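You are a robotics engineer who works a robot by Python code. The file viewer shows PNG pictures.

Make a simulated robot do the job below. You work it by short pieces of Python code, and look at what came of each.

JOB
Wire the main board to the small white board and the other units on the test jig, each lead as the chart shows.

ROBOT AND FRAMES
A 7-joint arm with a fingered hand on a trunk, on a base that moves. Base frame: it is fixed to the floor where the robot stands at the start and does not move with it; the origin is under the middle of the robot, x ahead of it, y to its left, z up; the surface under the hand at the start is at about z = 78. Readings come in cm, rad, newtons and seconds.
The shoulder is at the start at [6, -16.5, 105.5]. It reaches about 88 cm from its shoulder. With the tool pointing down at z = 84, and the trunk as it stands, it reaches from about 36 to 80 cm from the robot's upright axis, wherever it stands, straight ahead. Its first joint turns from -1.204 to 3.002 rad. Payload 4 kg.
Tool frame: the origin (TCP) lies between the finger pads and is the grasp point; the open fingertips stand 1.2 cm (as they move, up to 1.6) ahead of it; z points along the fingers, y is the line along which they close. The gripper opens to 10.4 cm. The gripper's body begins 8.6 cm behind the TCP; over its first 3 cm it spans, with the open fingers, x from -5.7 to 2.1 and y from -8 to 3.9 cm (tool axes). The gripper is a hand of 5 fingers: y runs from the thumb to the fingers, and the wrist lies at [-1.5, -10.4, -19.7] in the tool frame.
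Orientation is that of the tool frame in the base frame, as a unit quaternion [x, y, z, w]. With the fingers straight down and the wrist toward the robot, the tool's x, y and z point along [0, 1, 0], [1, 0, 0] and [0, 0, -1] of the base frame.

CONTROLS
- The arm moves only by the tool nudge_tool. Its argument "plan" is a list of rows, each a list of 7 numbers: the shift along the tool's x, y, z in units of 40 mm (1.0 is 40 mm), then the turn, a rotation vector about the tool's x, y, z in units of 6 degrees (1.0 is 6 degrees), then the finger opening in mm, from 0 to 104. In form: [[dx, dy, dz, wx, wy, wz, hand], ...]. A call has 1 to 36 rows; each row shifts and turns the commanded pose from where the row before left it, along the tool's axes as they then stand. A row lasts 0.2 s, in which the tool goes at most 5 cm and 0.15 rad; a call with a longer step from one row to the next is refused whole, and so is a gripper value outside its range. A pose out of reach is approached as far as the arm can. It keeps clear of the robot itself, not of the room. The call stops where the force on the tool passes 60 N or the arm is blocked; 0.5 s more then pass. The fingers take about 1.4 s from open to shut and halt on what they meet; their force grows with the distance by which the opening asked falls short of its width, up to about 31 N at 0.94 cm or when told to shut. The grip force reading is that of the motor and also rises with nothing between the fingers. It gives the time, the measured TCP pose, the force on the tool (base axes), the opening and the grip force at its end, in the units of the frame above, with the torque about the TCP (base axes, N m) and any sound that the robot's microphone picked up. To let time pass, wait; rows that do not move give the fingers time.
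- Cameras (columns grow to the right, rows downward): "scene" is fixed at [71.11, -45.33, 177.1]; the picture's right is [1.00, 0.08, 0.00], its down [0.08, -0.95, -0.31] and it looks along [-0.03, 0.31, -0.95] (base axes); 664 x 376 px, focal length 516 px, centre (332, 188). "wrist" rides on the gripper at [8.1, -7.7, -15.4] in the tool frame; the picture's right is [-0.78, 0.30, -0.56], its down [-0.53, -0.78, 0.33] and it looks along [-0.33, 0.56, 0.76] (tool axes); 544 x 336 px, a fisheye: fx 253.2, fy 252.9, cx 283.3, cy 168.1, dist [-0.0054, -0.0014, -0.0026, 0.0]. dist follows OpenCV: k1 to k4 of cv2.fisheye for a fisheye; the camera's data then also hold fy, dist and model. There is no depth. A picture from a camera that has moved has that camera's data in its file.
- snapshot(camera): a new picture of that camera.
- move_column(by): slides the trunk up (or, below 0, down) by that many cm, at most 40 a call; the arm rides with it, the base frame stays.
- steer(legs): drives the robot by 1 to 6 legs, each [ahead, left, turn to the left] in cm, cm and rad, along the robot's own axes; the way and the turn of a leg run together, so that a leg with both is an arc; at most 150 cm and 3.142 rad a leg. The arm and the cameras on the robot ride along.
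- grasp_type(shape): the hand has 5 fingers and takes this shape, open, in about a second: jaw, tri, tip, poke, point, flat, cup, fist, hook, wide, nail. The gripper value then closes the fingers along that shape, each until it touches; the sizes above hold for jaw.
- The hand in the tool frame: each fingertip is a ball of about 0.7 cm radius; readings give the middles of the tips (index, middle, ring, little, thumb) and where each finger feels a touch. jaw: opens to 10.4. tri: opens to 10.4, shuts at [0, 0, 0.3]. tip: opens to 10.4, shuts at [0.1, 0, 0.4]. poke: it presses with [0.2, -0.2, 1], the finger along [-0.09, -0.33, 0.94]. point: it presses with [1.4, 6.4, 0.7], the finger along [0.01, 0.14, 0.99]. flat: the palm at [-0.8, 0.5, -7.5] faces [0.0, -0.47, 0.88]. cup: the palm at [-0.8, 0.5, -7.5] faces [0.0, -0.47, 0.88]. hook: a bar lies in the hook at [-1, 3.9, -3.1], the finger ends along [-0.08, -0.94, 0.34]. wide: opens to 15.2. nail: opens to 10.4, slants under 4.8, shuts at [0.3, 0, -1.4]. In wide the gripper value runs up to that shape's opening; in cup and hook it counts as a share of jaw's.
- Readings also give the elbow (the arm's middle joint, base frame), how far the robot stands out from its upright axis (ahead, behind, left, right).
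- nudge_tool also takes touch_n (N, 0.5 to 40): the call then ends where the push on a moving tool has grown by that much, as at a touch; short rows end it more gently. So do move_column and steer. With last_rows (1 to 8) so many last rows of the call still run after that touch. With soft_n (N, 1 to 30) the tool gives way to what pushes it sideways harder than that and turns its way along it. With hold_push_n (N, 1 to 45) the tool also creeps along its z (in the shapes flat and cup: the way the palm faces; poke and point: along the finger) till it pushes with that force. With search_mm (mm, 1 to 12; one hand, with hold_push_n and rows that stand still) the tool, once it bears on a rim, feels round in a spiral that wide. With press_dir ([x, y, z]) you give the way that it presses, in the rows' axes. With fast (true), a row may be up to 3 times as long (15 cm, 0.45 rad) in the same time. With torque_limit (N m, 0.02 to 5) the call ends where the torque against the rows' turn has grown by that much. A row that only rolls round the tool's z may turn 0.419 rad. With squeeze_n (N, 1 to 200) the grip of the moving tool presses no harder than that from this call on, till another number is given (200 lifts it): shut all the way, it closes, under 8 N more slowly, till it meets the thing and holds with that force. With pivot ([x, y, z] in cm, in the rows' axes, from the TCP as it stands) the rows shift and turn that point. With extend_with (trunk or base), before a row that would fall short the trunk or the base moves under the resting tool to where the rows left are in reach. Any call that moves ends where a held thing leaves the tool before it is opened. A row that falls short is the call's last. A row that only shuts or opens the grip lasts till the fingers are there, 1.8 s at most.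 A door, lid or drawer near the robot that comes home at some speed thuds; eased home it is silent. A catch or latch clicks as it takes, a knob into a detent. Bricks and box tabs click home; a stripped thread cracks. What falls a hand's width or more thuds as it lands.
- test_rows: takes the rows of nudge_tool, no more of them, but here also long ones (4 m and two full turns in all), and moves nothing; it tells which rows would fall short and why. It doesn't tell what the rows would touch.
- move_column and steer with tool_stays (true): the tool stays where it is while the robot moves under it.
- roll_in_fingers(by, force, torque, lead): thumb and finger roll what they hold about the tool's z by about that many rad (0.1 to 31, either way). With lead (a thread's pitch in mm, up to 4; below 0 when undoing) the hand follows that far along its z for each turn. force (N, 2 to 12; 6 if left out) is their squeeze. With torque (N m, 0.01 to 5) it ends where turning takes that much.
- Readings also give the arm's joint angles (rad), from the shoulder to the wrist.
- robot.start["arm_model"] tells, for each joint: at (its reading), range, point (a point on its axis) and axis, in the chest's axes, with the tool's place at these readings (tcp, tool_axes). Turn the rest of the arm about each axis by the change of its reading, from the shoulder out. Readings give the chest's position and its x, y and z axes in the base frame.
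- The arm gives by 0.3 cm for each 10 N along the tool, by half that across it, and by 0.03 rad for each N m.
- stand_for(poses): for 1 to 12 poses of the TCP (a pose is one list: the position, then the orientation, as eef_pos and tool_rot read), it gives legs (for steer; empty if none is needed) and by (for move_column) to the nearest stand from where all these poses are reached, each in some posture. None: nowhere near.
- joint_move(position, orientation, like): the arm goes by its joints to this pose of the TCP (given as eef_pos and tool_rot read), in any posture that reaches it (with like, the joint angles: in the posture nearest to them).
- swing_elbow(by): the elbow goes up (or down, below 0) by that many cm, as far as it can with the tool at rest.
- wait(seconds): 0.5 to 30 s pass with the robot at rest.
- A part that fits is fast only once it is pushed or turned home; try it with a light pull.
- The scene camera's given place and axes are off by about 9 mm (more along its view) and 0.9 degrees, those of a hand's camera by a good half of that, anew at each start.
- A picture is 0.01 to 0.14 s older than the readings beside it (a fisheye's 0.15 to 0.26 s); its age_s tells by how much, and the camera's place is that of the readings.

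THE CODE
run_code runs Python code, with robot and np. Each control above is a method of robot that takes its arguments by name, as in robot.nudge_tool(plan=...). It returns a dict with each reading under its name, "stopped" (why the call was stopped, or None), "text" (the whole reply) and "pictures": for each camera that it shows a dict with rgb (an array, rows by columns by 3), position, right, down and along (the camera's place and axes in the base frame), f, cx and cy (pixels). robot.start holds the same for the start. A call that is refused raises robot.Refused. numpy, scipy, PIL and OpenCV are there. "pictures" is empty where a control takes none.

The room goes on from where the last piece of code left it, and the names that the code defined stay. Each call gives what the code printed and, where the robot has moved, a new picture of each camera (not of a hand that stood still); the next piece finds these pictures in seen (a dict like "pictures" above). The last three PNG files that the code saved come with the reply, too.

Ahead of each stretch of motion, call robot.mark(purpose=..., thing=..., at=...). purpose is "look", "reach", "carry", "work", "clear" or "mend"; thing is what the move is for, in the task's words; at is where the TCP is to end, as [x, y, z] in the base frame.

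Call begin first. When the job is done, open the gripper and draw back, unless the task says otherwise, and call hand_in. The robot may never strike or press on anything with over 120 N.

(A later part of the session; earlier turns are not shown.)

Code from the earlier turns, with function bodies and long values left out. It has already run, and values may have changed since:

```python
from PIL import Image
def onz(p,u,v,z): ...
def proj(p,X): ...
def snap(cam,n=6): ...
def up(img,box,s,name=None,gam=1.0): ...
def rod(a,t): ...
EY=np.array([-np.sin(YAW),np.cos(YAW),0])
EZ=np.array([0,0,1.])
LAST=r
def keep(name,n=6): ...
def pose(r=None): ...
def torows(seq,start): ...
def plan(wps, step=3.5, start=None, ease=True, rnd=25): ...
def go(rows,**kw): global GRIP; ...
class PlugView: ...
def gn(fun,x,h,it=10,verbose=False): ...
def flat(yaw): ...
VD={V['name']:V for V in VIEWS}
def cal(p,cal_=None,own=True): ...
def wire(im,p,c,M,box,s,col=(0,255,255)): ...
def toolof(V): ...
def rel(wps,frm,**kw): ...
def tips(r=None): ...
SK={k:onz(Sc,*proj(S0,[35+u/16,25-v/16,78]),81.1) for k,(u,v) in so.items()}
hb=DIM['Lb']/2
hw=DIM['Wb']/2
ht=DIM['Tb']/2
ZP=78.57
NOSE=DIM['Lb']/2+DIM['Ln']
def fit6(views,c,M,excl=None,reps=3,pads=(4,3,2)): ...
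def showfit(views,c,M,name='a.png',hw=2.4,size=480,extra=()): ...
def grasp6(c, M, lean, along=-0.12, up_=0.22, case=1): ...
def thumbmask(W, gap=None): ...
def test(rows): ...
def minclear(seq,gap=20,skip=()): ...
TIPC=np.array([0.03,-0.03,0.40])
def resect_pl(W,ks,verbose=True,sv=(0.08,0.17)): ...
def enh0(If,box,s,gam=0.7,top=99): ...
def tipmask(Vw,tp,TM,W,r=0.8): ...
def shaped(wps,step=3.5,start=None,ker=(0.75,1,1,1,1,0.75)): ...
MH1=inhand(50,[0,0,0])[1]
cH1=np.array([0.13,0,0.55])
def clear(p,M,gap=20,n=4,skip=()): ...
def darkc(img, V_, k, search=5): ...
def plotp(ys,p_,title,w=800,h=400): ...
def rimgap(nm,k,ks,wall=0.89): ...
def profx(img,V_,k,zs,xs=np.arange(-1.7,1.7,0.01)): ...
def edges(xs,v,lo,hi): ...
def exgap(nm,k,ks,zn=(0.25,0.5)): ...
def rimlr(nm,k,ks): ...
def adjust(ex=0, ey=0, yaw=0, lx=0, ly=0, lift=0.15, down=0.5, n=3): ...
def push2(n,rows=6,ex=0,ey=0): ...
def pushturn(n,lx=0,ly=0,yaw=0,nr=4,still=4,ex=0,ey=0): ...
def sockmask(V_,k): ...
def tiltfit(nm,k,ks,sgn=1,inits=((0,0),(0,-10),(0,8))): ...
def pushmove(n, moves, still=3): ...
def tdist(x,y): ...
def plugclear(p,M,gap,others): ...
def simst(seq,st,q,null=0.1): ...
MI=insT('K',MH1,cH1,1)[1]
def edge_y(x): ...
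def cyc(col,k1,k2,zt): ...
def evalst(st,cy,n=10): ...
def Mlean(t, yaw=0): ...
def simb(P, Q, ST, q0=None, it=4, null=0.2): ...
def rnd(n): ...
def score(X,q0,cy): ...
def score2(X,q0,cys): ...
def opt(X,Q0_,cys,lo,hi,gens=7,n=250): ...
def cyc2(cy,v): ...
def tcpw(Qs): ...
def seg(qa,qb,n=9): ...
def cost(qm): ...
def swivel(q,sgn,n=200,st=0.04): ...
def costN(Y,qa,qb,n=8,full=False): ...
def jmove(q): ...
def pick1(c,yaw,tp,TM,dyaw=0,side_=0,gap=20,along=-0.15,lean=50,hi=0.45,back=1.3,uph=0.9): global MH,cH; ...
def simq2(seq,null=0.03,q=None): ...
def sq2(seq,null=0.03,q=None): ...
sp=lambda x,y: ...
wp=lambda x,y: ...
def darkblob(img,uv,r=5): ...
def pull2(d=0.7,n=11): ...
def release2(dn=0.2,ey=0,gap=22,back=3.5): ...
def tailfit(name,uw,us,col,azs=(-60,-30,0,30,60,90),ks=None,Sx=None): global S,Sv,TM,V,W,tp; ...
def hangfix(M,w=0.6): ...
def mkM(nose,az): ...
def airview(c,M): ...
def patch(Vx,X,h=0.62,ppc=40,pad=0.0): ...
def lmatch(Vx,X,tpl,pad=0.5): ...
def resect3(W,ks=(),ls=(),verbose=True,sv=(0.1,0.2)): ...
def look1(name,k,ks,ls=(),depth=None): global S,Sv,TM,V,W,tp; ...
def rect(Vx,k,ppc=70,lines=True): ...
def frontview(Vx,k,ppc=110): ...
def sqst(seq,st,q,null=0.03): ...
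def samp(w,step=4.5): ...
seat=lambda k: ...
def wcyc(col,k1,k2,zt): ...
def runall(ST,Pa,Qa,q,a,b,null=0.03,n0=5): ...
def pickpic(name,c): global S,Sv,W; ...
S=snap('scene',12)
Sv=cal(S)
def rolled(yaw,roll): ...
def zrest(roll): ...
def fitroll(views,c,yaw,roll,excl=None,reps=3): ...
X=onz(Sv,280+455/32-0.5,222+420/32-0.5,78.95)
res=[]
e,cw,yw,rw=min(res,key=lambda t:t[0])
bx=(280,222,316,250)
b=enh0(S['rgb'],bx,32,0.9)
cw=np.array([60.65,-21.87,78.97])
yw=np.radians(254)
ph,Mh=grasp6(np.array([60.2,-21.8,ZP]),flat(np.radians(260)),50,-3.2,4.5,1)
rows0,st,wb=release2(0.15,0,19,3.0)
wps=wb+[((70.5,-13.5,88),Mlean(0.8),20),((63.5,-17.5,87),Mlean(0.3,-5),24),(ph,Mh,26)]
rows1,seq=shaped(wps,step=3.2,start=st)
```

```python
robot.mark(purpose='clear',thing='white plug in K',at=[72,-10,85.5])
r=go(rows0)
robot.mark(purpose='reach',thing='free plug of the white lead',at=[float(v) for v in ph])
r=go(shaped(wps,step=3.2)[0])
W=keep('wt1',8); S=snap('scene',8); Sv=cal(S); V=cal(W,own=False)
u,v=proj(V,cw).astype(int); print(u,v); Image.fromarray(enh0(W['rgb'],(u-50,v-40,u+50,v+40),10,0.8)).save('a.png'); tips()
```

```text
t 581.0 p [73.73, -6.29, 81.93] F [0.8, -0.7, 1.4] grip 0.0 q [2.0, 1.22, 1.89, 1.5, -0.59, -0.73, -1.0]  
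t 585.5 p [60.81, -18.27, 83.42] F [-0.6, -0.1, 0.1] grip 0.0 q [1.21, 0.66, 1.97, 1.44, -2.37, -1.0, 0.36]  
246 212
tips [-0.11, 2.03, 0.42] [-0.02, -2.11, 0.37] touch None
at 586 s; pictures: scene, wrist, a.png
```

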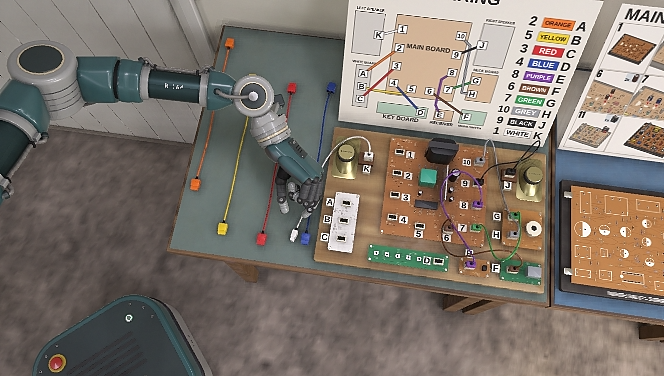

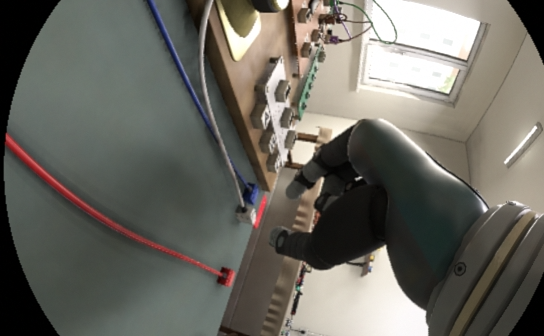

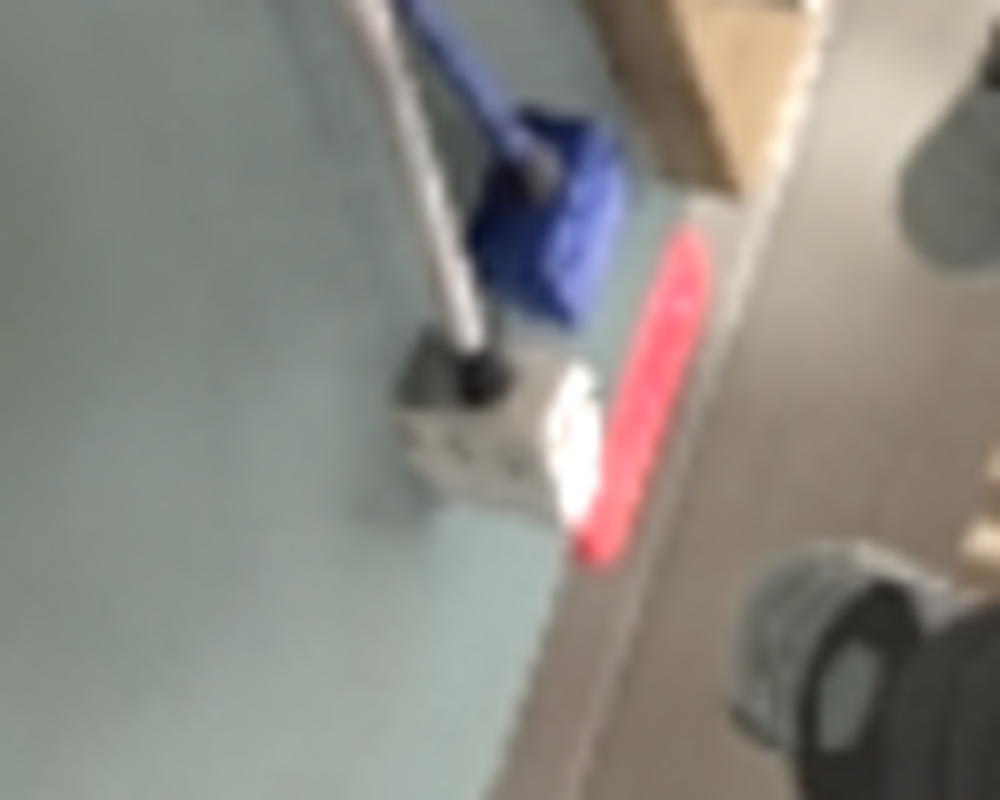

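```python
V=resect_pl(W,['red_n','blue_n']); tp,TM=toolof(V); print(tp-pose()[0])
for r0 in(80,100):
    c,yaw,roll,e=fitroll([V,Sv],cw,yw,np.radians(r0)); print(c,np.degrees([yaw,roll]),e)
c6,M6,e=fit6([V,Sv],c,rolled(yaw,roll)); print(c6,M6,e)
showfit([V,Sv],c6,M6,size=640)
# clearance of a thickness pinch at socket 1 with tool y along +-EY
for lean in(50,60,70):
  for s in(1,-1):
    n=np.array([-np.cos(np.radians(lean)),0,np.sin(np.radians(lean))]); Mi=np.stack([n,[0,1,0],np.cross(n,[0,1,0])],1)
    Mw=np.stack([-EZ,s*EY,np.cross(-EZ,s*EY)],1); Tm=Mw@Mi.T; p=SK['1']+EZ*(NOSE-0.9)-Tm@cH1
    print(lean,s,clear(p,Tm,12,4,('S1',)))
```

```text
resect  red_n(-0.3,1.1|13) blue_n(-1.0,0.6|13) 
  x [ 0.03 -0.04  0.03  0.07  0.08  0.08] res [0.3 0.4]
[ 0.08 -0.01  0.03]
[ 60.63 -21.73  78.98] [255.36  90.89] 18.436602601131057
[ 60.62 -21.75  78.98] [255.49  91.01] 18.387361724901076
[ 60.64 -21.85  78.86] [[-0.24  0.   -0.97]
 [-0.97  0.05  0.24]
 [ 0.05  1.   -0.01]] 14.199665676407603
50 1 [(-2.07, 'fly', 'lit'), (1.24, 'main', 'litK'), (1.78, 'S2', 'thb'), (2.08, 'hs', 'lit')]
50 -1 [(-0.86, 'PK', 'litK'), (-0.26, 'bK', 'litK'), (-0.21, 'chart', 'wrist'), (0.49, 'SK', 'litK')]
60 1 [(-1.77, 'fly', 'lit'), (1.36, 'main', 'idx'), (1.83, 'S2', 'thb'), (2.41, 'jig', 'idx')]
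60 -1 [(-0.36, 'bK', 'litK'), (0.29, 'PK', 'litK'), (0.74, 'chart', 'wrist'), (1.36, 'main', 'idx')]
70 1 [(-1.07, 'fly', 'lit'), (1.42, 'main', 'idx'), (1.86, 'S2', 'thbtip'), (2.47, 'jig', 'idx')]
70 -1 [(0.63, 'bK', 'litK'), (1.36, 'PK', 'rngK'), (1.42, 'main', 'idx'), (1.56, 'chart', 'wrist')]
at 586 s; pictures: a.png
```

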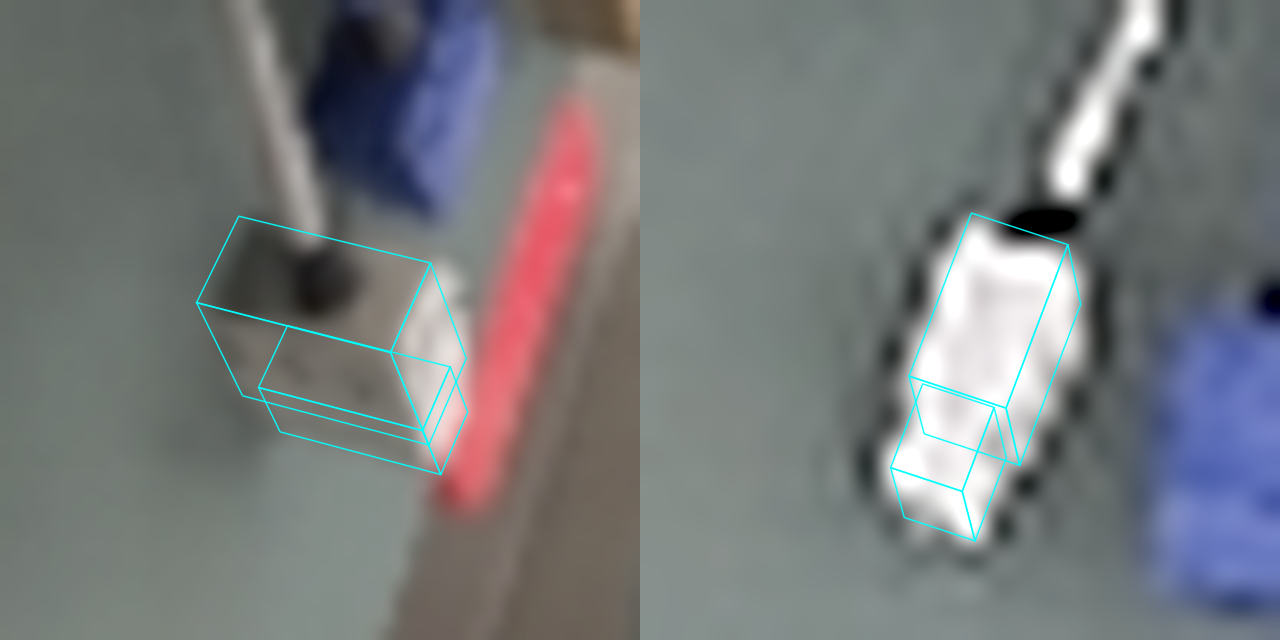

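```python
cw=np.array([60.63,-21.8,78.97]); yw=np.radians(255.5); Fw=flat(yw); nv,wv=Fw[:,0],Fw[:,1]
_,Mt=grasp6(cw,flat(np.radians(258)),50,0,0,1); IT=np.array([-0.1,1.73,0.42])
def idxat(a,w,z): return np.r_[(cw+nv*a+wv*w)[:2],z]-Mt@IT
wa=[(idxat(-0.6,1.4,80.9),Mt,20),(idxat(0,1.38,79.9),Mt,20)]
wb_=[(idxat(0,1.0,79.8),Mt,20),(idxat(0,0.4,79.8),Mt,20),(idxat(0,-0.05,79.7),Mt,20)]
for p_,M_,g_ in wa+wb_: print(plugclear(p_,M_,20,['blue_n','red_n']),clear(p_,M_,20,2))
robot.mark(purpose='work',thing='tip the white plug flat',at=[float(v) for v in wb_[-1][0]])
rows=rel(wa,(tp,TM),step=1.5,rnd=4)+plan(wb_,start=wa[-1],step=0.35,ease=False,rnd=2)[0]
r=go(rows,touch_n=3)
W=keep('wt2',8); S=snap('scene',8); Sv=cal(S); V=cal(W,own=False); u,v=proj(Sv,cw).astype(int)
Image.fromarray(np.hstack([enh0(W['rgb'],(235,165,325,255),8,0.8),up(S['rgb'],(u-24,v-24,u+21,v+21),16,None,0.8)])).save('a.png'); tips()
```

```text
[(1.1, 'blue_n', 'body', 'idxtip'), (1.38, 'blue_n', 'boot', 'idxtip')] [(1.97, 'jig', 'idx'), (2.34, 'table', 'thb')]
[(0.11, 'blue_n', 'body', 'idxtip'), (0.6, 'blue_n', 'nose', 'idxtip')] [(1.31, 'jig', 'idx'), (1.34, 'table', 'thb')]
[(0.16, 'blue_n', 'body', 'idxtip'), (0.7, 'blue_n', 'nose', 'idxtip')] [(1.24, 'table', 'thb'), (1.43, 'jig', 'idx')]
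[(0.58, 'blue_n', 'body', 'idxtip'), (1.1, 'blue_n', 'nose', 'idxtip')] [(1.24, 'table', 'thb'), (1.76, 'jig', 'idx')]
[(0.86, 'blue_n', 'body', 'idxtip'), (1.4, 'blue_n', 'boot', 'idx')] [(1.14, 'table', 'thb'), (1.92, 'jig', 'idx')]
t 589.4 p [59.01, -21.14, 79.75] F [0.4, 0.5, -0.1] grip 0.0 q [1.15, 0.63, 2.07, 1.49, -2.34, -0.95, 0.41]  
tips [0.05, 1.67, 0.38] [0.04, -1.8, 0.25] touch [[0.34, 1.21, 0.68], None, None, None, None]
at 589 s; pictures: scene, wrist, a.png
```

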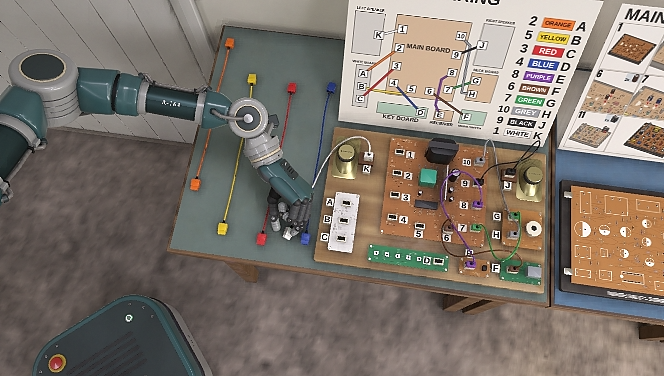

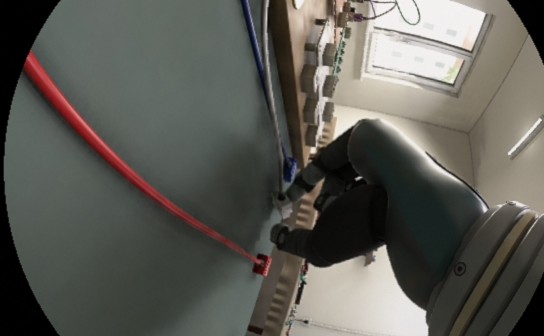

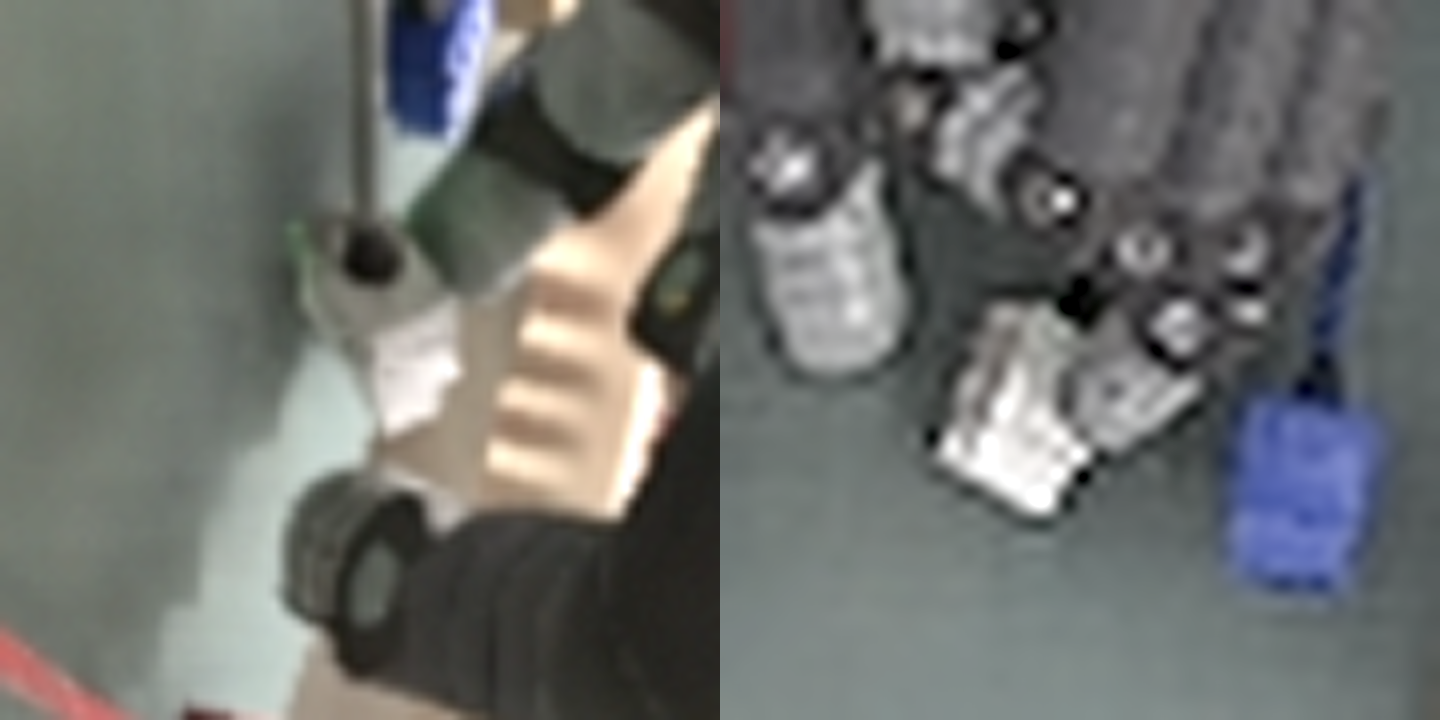

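```python
V=resect_pl(W,['red_n']); tp,TM=toolof(V); print(tp-pose()[0])
ex=[thumbmask(W)|tipmask(V,tp,TM,W,0.7),tipmask(Sv,tp,TM,W,0.7)]
X=onz(Sv,u-24+(1020-720)/16-0.5,v-24+400/16-0.5,79.1); print(X); res=[]
for r0 in(-45,-30,45):
    c6,M6,e=fit6([V,Sv],X,rolled(np.radians(245),np.radians(r0)),excl=ex); print(r0,c6,np.round(M6.T,2),e); res.append((e,c6,M6))
e,c6,M6=min(res,key=lambda t:t[0])
showfit([V,Sv],c6,M6,size=640); print('idx',tp+TM@np.array(LAST['fingertips'][0]),'thb',tp+TM@np.array(LAST['fingertips'][4]),'touch',tp+TM@np.array(LAST['touch'][0]))
```

```text
resect  red_n(-0.1,-1.2|14) 
  x [ 0.    0.05 -0.02 -0.09  0.   -0.01] res [0.1]
[-0.08 -0.01  0.03]
[ 59.37 -21.86  79.1 ]
-45 [ 59.58 -21.51  78.95] [[-0.27 -0.96 -0.  ]
 [ 0.68 -0.19 -0.7 ]
 [ 0.68 -0.19  0.71]] 12.050738230146342
-30 [ 59.68 -21.53  79.06] [[-0.31 -0.95 -0.05]
 [ 0.78 -0.22 -0.59]
 [ 0.55 -0.21  0.81]] 12.2325526552131
45 [ 59.3  -21.95  78.97] [[-0.25 -0.97 -0.02]
 [ 0.67 -0.19  0.72]
 [-0.7   0.16  0.69]] 14.048821493330214
idx [ 60.5  -21.76  79.5 ] thb [ 57.13 -20.94  79.59] touch [ 60.05 -21.71  79.08]
at 589 s; pictures: a.png
```

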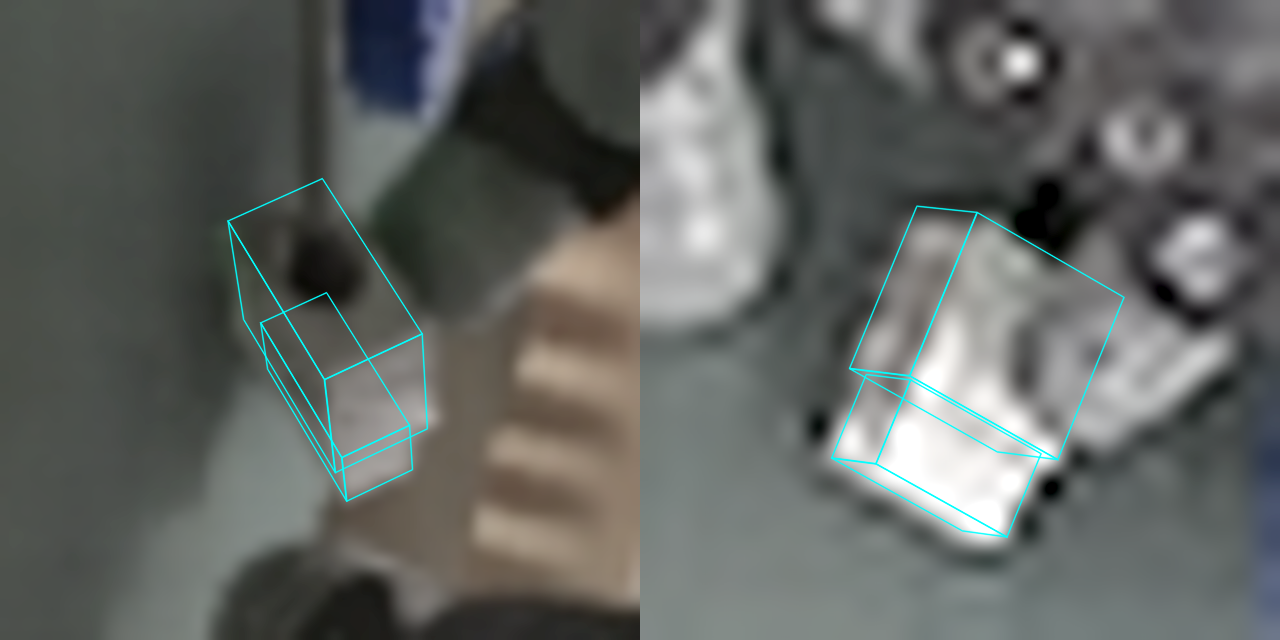

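```python
p0,M0=pose()
seq=[(p0-wv*a+EZ*z,M0,g) for a,z,g in((0.2,0.08,18),(0.4,0.13,16),(0.6,0.15,14),(0.8,0.14,13),(1.0,0.1,13))]
r=go(torows(seq,(p0,M0)),touch_n=3)
W=keep('wt3',8); S=snap('scene',8); Sv=cal(S); V=cal(W,own=False); u,v=proj(Sv,cw-wv*1.5).astype(int)
Image.fromarray(np.hstack([enh0(W['rgb'],(235,165,325,255),8,0.8),up(S['rgb'],(u-24,v-24,u+21,v+21),16,None,0.8)])).save('a.png'); tips()
```

```text
t 590.9 p [57.95, -20.87, 80.01] F [-0.6, -0.2, -0.3] grip 0.1 q [1.17, 0.6, 2.06, 1.51, -2.33, -0.96, 0.41]  
tips [0.06, 1.3, 0.43] [-0.03, -1.49, 0.31] touch None
at 592 s; pictures: scene, wrist, a.png
```

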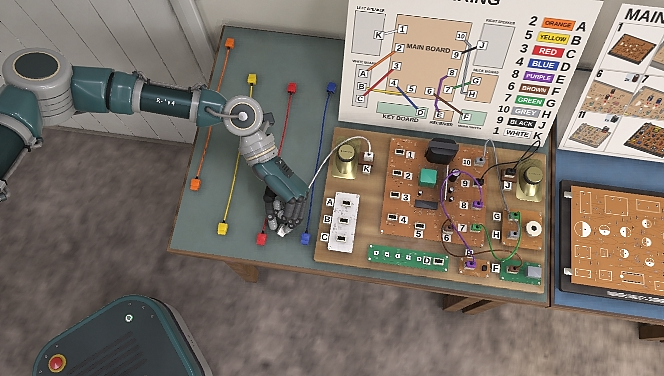

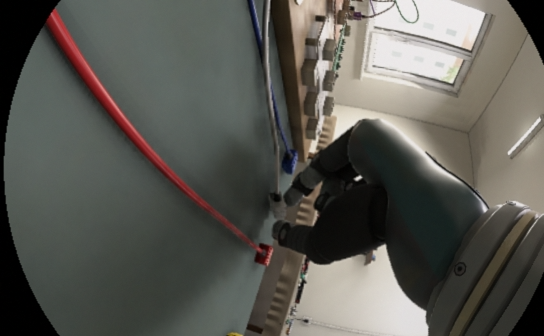

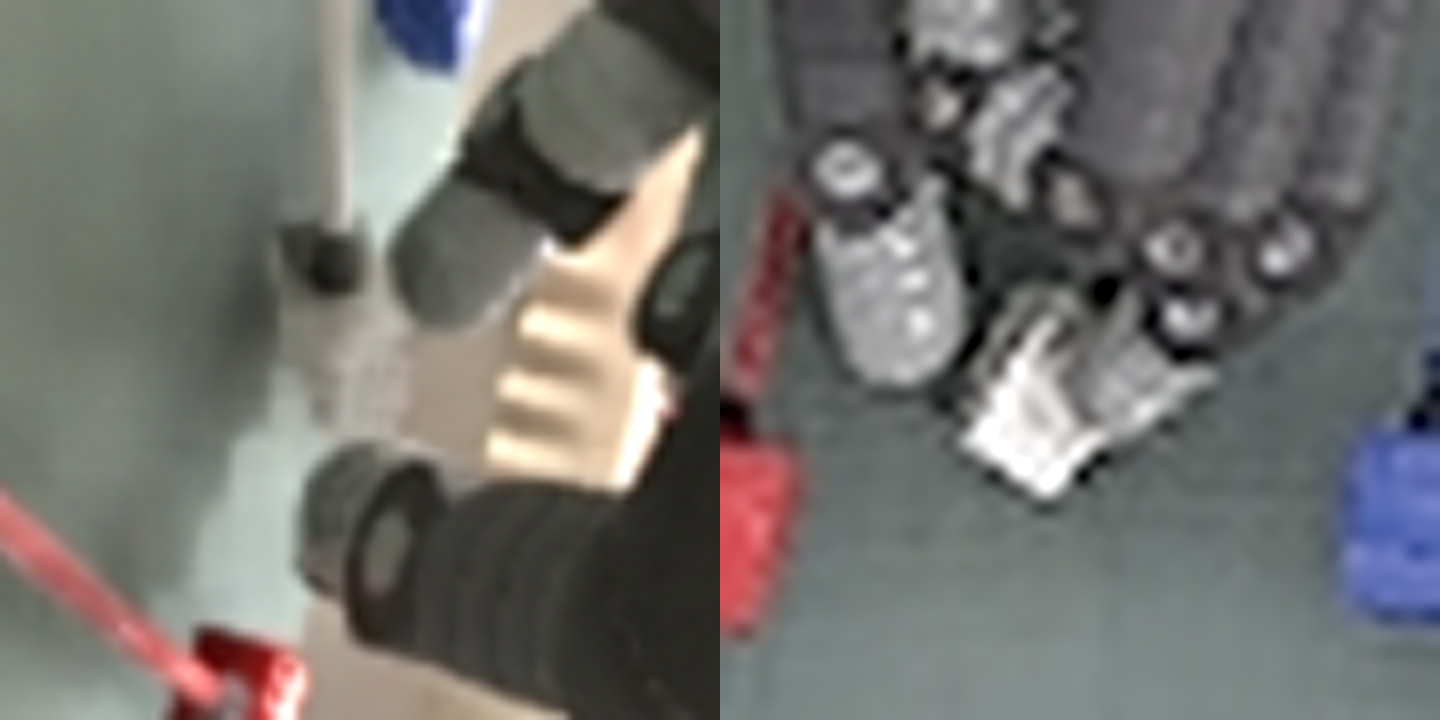

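```python
V=resect_pl(W,['red_n']); tp,TM=toolof(V); print(tp-pose()[0])
ex=[thumbmask(W)|tipmask(V,tp,TM,W,0.7),tipmask(Sv,tp,TM,W,0.7)]
X=onz(Sv,u-24+(1055-720)/16-0.5,v-24+380/16-0.5,79.0); print(X); res=[]
for r0 in(-45,-30,-15):
    c6,M6,e=fit6([V,Sv],X,rolled(np.radians(245),np.radians(r0)),excl=ex); print(r0,c6,np.round(M6.T,2),e); res.append((e,c6,M6))
e,c6,M6=min(res,key=lambda t:t[0])
showfit([V,Sv],c6,M6,size=640); I_=tp+TM@np.array(LAST['fingertips'][0]); print('idx',I_,M6.T@(I_-c6),'thb',tp+TM@np.array(LAST['fingertips'][4]))
Image.fromarray(up(S['rgb'],(250,120,400,260),8,None,0.85)).save('b.png')
```

```text
resect  red_n(0.2,1.2|14) 
  x [-0.01 -0.05  0.02  0.09 -0.02  0.01] res [0.1]
[ 0.08  0.02 -0.04]
[ 58.36 -21.27  79.  ]
-45 [ 58.34 -21.28  78.92] [[-0.5  -0.83  0.27]
 [ 0.53 -0.54 -0.65]
 [ 0.68 -0.18  0.71]] 10.702125504291478
-30 [ 58.49 -21.32  79.03] [[-0.52 -0.85  0.03]
 [ 0.79 -0.5  -0.35]
 [ 0.32 -0.16  0.94]] 13.19081319271244
-15 [ 58.42 -21.12  78.63] [[-0.42 -0.88 -0.23]
 [ 0.91 -0.38 -0.17]
 [ 0.07 -0.28  0.96]] 11.686051695437124
idx [ 59.24 -21.41  79.65] [-0.15  0.07  1.15] thb [ 56.52 -20.79  79.8 ]
at 592 s; pictures: a.png, b.png
```

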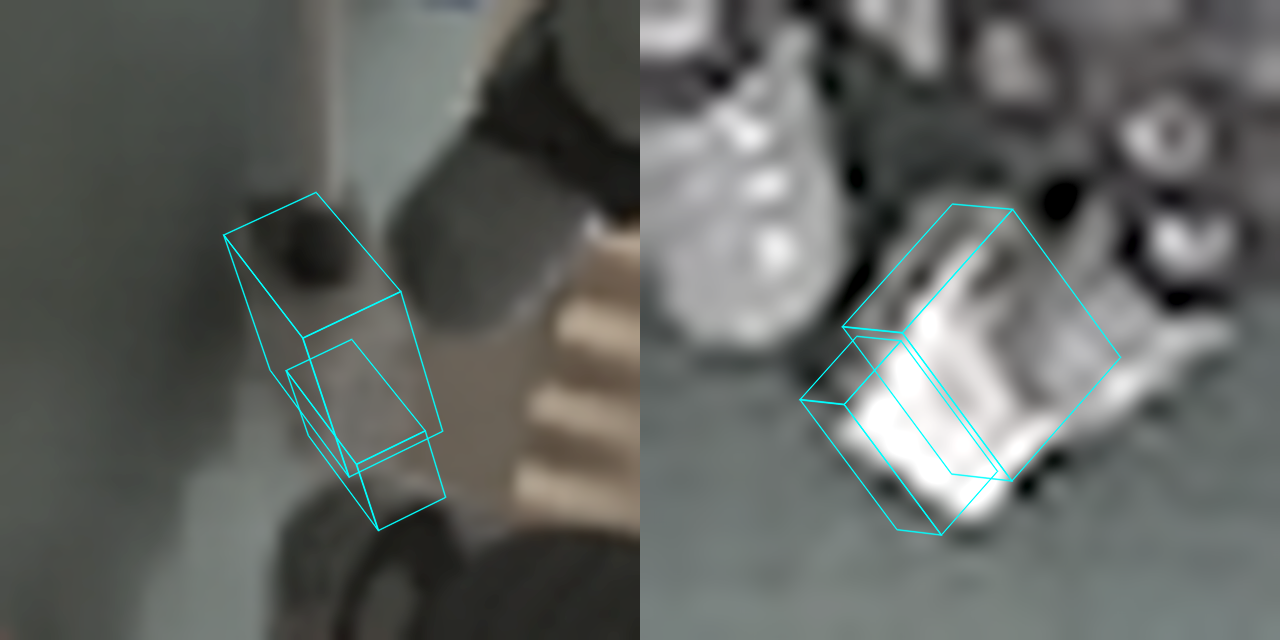

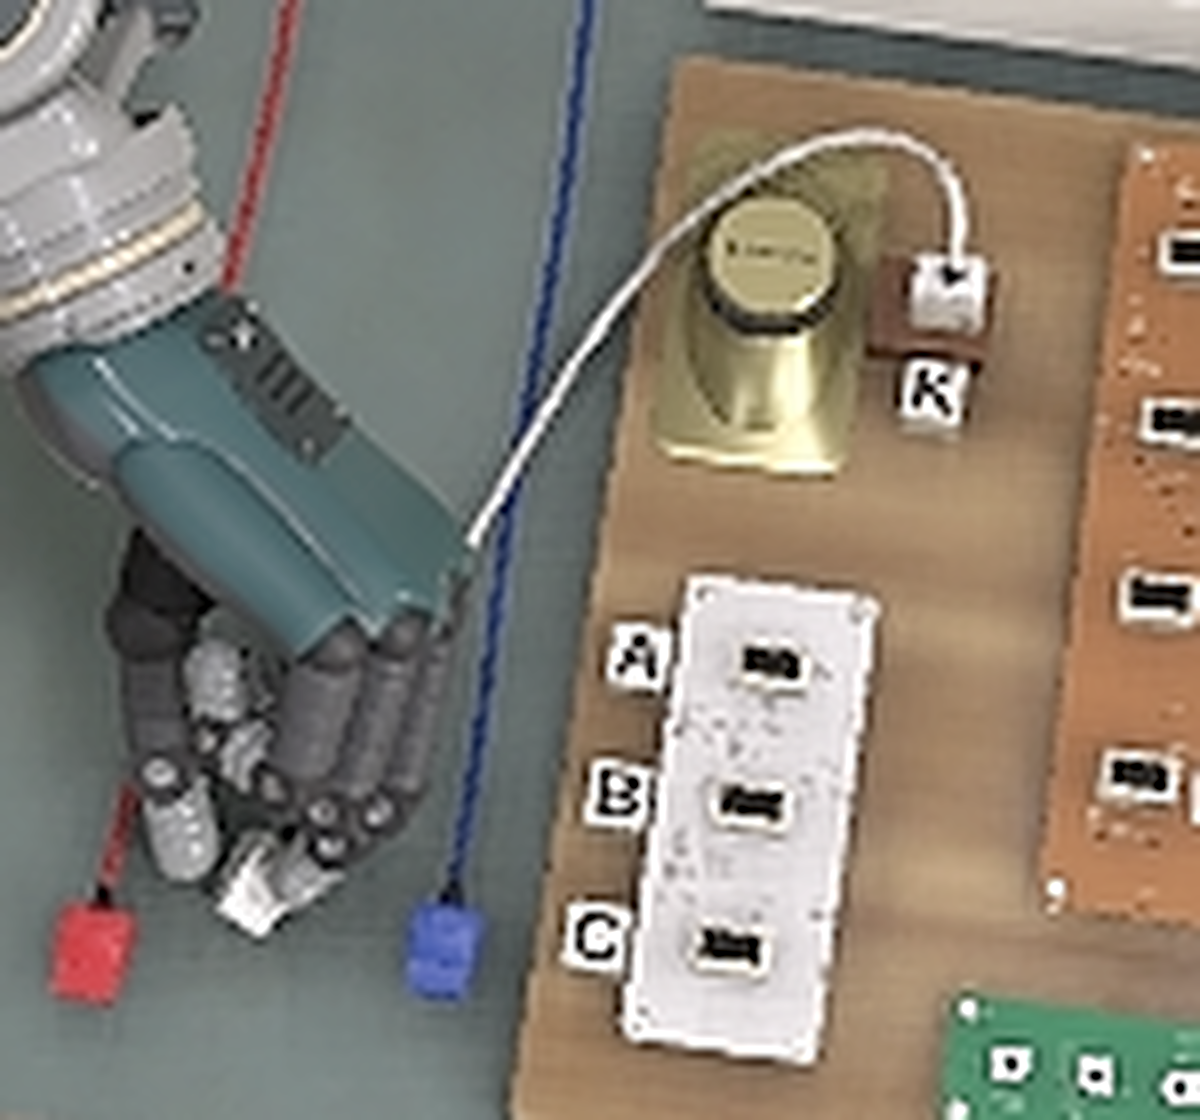

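```python
robot.mark(purpose='mend',thing='lay the white plug flat',at=[59.3,-21.6,80.0])
p0,M0=pose(); w2=flat(np.radians(248))[:,1]
seq=[(p0-w2*a+EZ*z,M0,g) for a,z,g in((0.1,-0.2,13),(0.35,-0.38,13),(0.65,-0.42,13),(0.9,-0.42,13),(0.9,-0.42,13),(0.6,-0.2,22),(0.0,0.0,28),(-0.7,0.1,28),(-1.1,0.1,28))]
print([plugclear(P,N,g,['blue_n','red_n'])[0] for P,N,g in seq])
r=go(torows(seq,(p0,M0)),touch_n=3)
W=keep('wt4',8); S=snap('scene',8); Sv=cal(S); V=cal(W,own=False); u,v=proj(Sv,cw-wv*1.5).astype(int)
Image.fromarray(np.hstack([enh0(W['rgb'],(235,165,325,255),8,0.8),up(S['rgb'],(u-24,v-24,u+21,v+21),16,None,0.8)])).save('a.png'); tips()
```

```text
[(1.06, 'red_n', 'cable', 'thb'), (0.79, 'red_n', 'cable', 'thb'), (0.6, 'red_n', 'cable', 'thb'), (0.46, 'red_n', 'cable', 'thbtip'), (0.46, 'red_n', 'cable', 'thbtip'), (0.56, 'red_n', 'cable', 'thbtip'), (0.89, 'red_n', 'cable', 'thbtip'), (0.98, 'blue_n', 'body', 'idxtip'), (0.69, 'blue_n', 'body', 'idxtip')]
t 593.6 p [57.94, -21.0, 79.72] F [1.0, -0.5, 2.1] grip 0.1 q [1.16, 0.6, 2.06, 1.51, -2.33, -0.96, 0.42]  STOP stopped in row 3: the force on the tool changed by as much a
tips [0.08, 1.4, 0.44] [-0.03, -1.49, 0.31] touch [[0.39, 1.03, 0.63], None, None, None, None]
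at 594 s; pictures: scene, wrist, a.png
```

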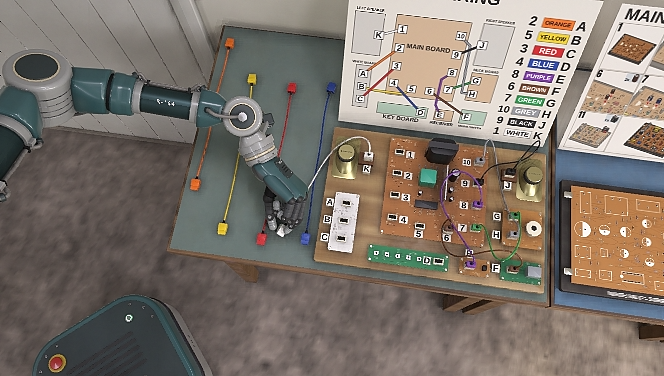

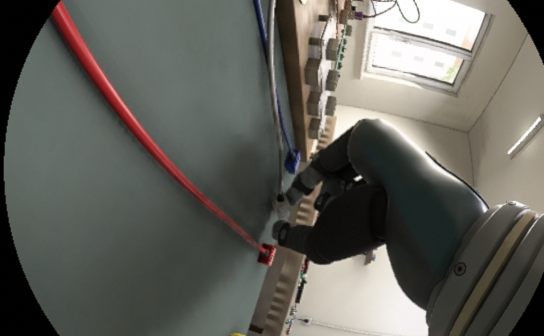

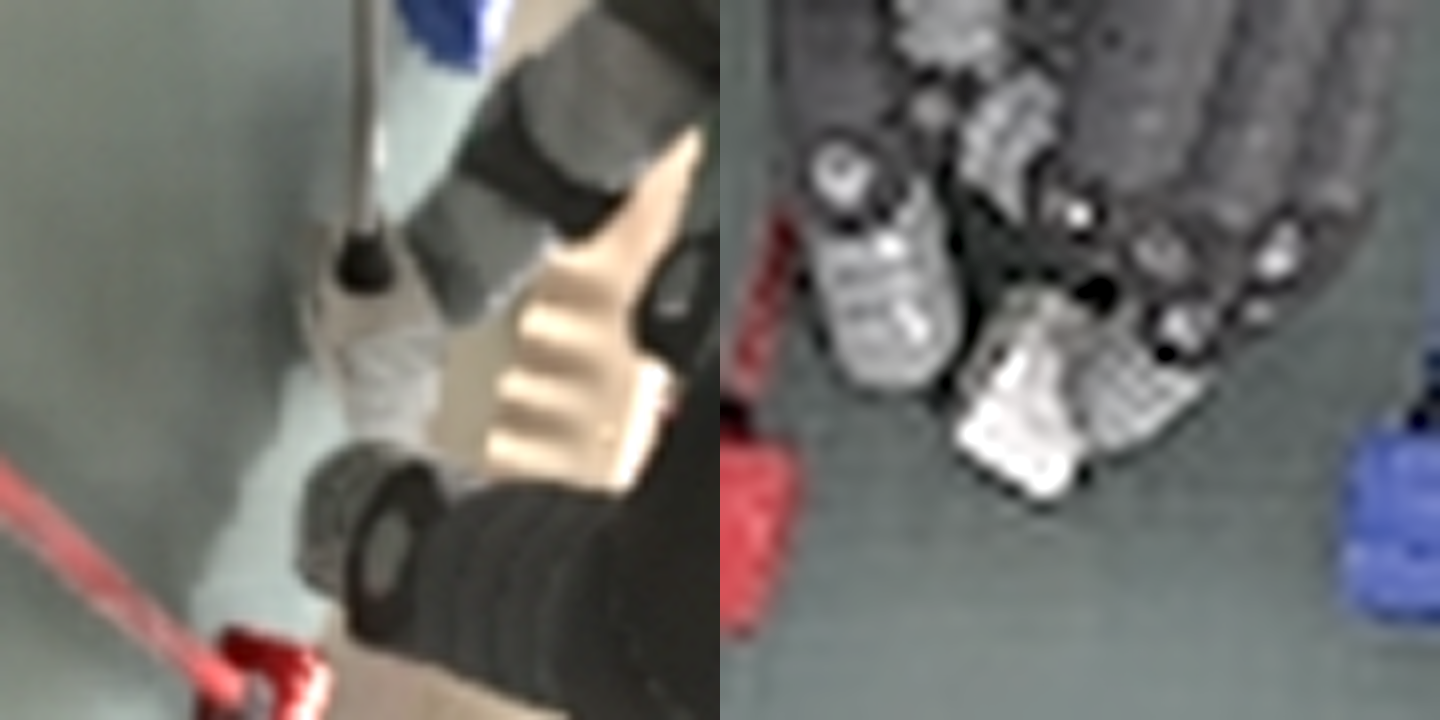

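```python
p0,M0=pose()
seq=[(p0-w2*a+EZ*z,M0,g) for a,z,g in((0.05,0.12,13),(0.35,0.13,13),(0.65,0.13,13),(0.9,0.13,13),(0.9,0.13,13),(0.6,0.2,22),(0.0,0.3,28),(-0.7,0.35,28),(-1.1,0.35,28))]
r=go(torows(seq,(p0,M0)),touch_n=5)
W=keep('wt5',8); S=snap('scene',8); Sv=cal(S); V=cal(W,own=False); u,v=proj(Sv,cw-wv*1.5).astype(int)
Image.fromarray(np.hstack([enh0(W['rgb'],(235,165,325,255),8,0.8),up(S['rgb'],(u-24,v-24,u+21,v+21),16,None,0.8)])).save('a.png'); tips()
```

```text
t 596.1 p [58.9, -21.29, 79.97] F [0.7, 0.5, -0.5] grip 0.0 q [1.14, 0.62, 2.06, 1.5, -2.32, -0.96, 0.4]  
tips [-0.02, 2.22, 0.45] [-0.02, -2.19, 0.32] touch None
at 598 s; pictures: scene, wrist, a.png
```

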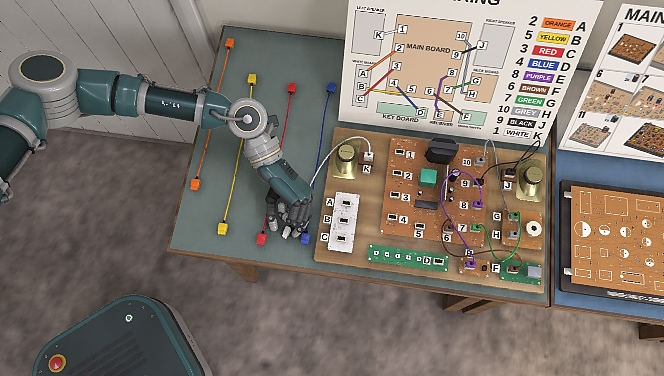

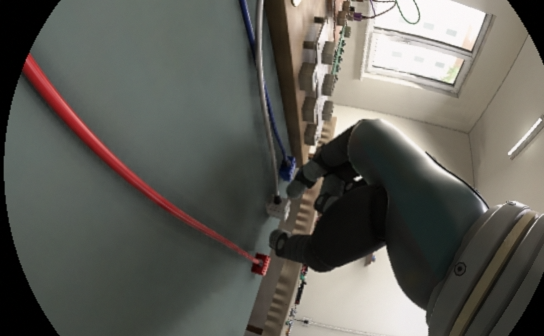

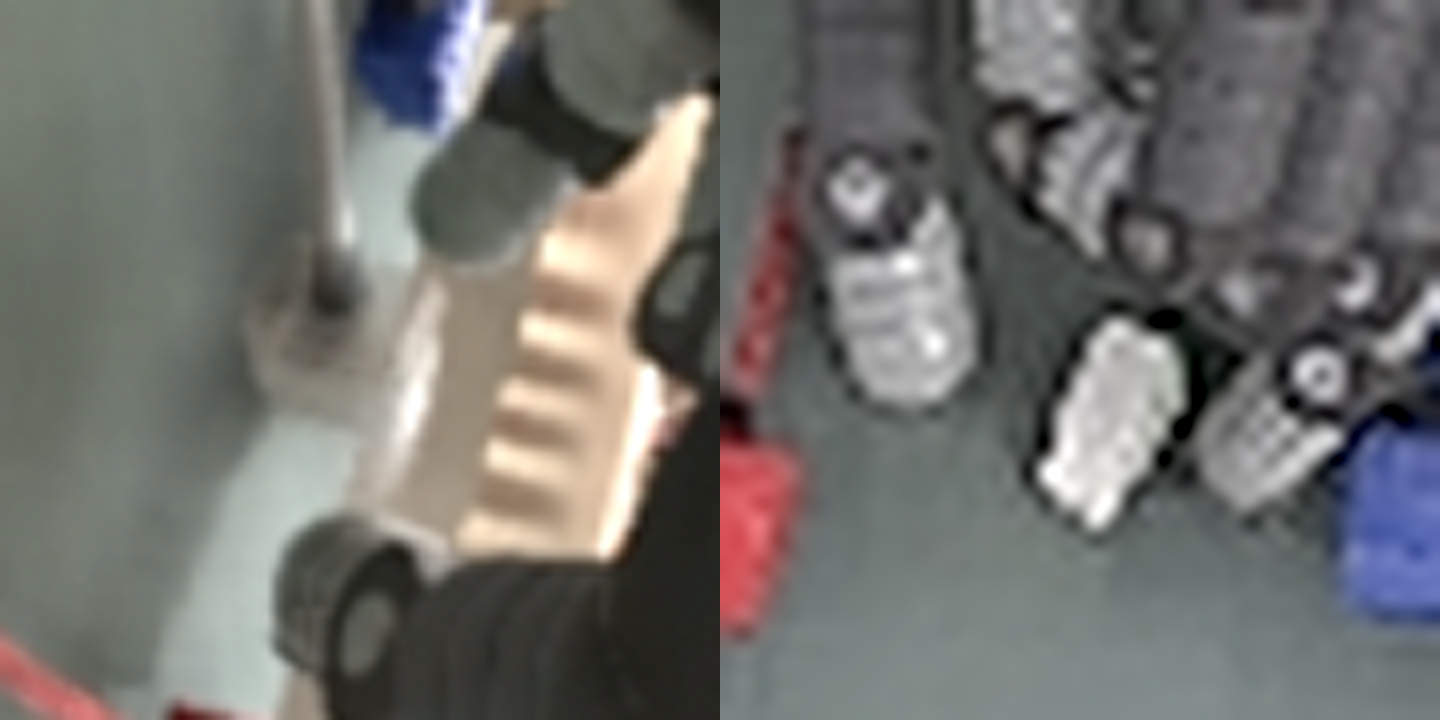

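```python
V=resect_pl(W,['red_n']); tp,TM=toolof(V); print(tp-pose()[0])
ex=[thumbmask(W)|tipmask(V,tp,TM,W,0.7),tipmask(Sv,tp,TM,W,0.7)]
X=onz(Sv,u-24+(1118-720)/16-0.5,v-24+400/16-0.5,79.0); print(X)
c,yaw,roll,e=fitroll([V,Sv],X,np.radians(248),np.radians(90),excl=ex); print(c,np.degrees([yaw,roll]),e); cw,yw=c,yaw
showfit([V,Sv],c,rolled(yaw,roll),size=640); print('idx',tp+TM@np.array(LAST['fingertips'][0]),'thb',tp+TM@np.array(LAST['fingertips'][4]))
Image.fromarray(up(S['rgb'],(250,120,400,260),8,None,0.85)).save('b.png')
```

```text
resect  red_n(1.0,0.5|14) 
  x [-0.05 -0.02  0.    0.04 -0.07  0.03] res [0.1]
[ 0.01  0.02 -0.08]
[ 59.14 -21.45  79.  ]
[ 59.21 -21.34  78.99] [252.05  92.28] 17.69267908750706
idx [ 61.01 -22.08  79.62] thb [ 56.72 -21.07  79.7 ]
at 598 s; pictures: a.png, b.png
```

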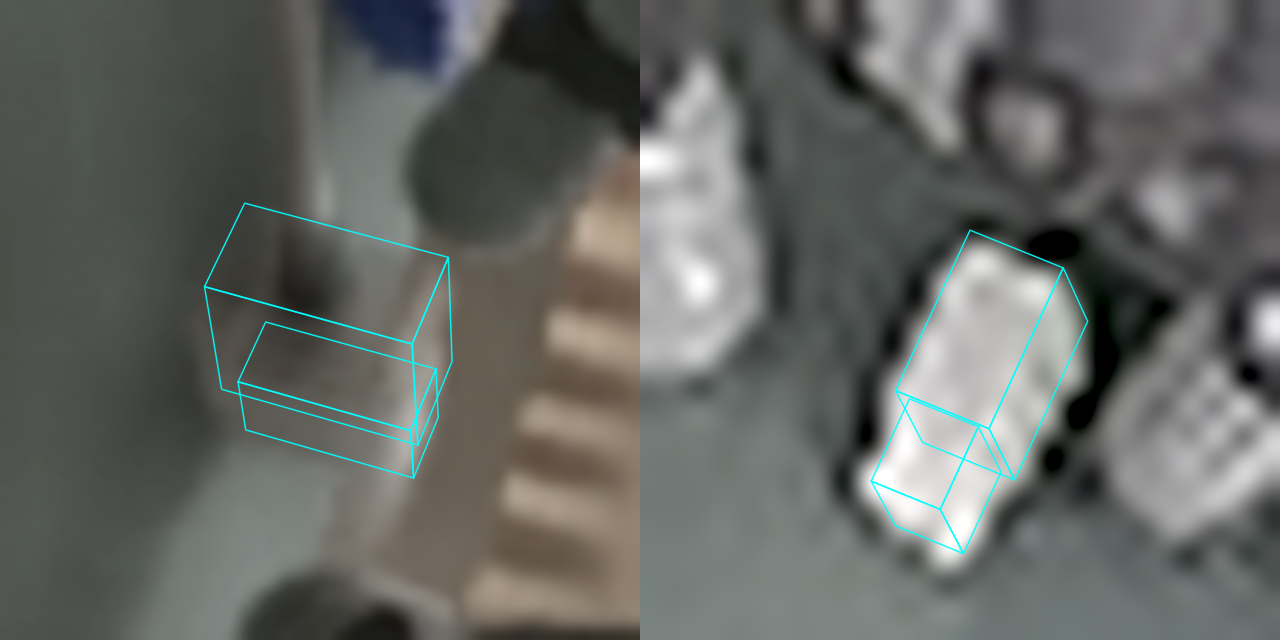

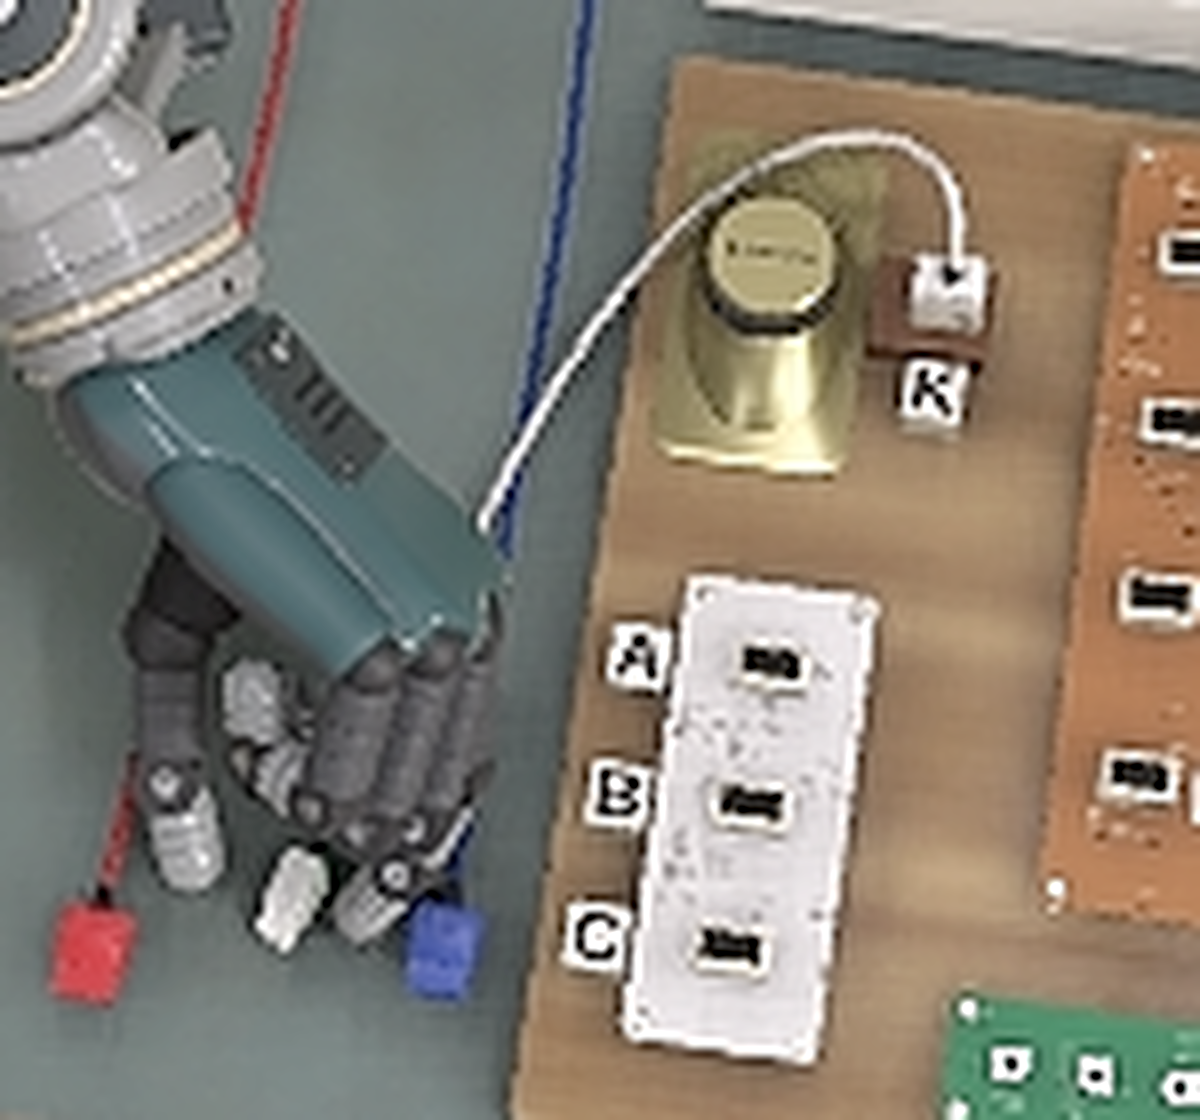

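```python
Fw=flat(yw); nv,wv=Fw[:,0],Fw[:,1]; Mt=TM
def idxat(a,w,z,g): return (np.r_[(cw+nv*a+wv*w)[:2],z]-Mt@np.array([0.02,g/20+0.75,0.43]),Mt,g)
wps=[idxat(0.1,1.4,79.2,20),idxat(0.05,1.15,78.99,14),idxat(0,-0.55,78.99,14),idxat(0,0.2,79.35,20),idxat(0,0.9,79.7,26)]
print([plugclear(P,N,g,['blue_n','red_n'])[0] for P,N,g in wps],[clear(P,N,g,1) for P,N,g in wps])
robot.mark(purpose='mend',thing='lay the white plug flat',at=[float(v) for v in wps[-1][0]])
r=go(rel(wps,(tp,TM),step=0.45,ease=False,rnd=1),touch_n=4)
W=keep('wt6',8); S=snap('scene',8); Sv=cal(S); V=cal(W,own=False)
Image.fromarray(np.hstack([enh0(W['rgb'],(235,165,325,255),8,0.8),up(S['rgb'],(u-24,v-24,u+21,v+21),16,None,0.8)])).save('a.png'); tips()
```

```text
[(0.68, 'blue_n', 'body', 'idx'), (0.76, 'blue_n', 'body', 'idx'), (0.3, 'red_n', 'cable', 'thb'), (0.7, 'red_n', 'cable', 'thb'), (1.04, 'red_n', 'cable', 'thbtip')] [[(0.74, 'table', 'thb')], [(0.53, 'table', 'thb')], [(0.53, 'table', 'thb')], [(0.89, 'table', 'thb')], [(1.24, 'table', 'thb')]]
t 602.3 p [58.18, -20.93, 79.97] F [-0.4, 0.1, 0.4] grip 0.1 q [1.16, 0.6, 2.06, 1.51, -2.33, -0.96, 0.41]  
tips [-0.05, 1.94, 0.34] [-0.11, -2.1, 0.28] touch None
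at 602 s; pictures: scene, wrist, a.png
```

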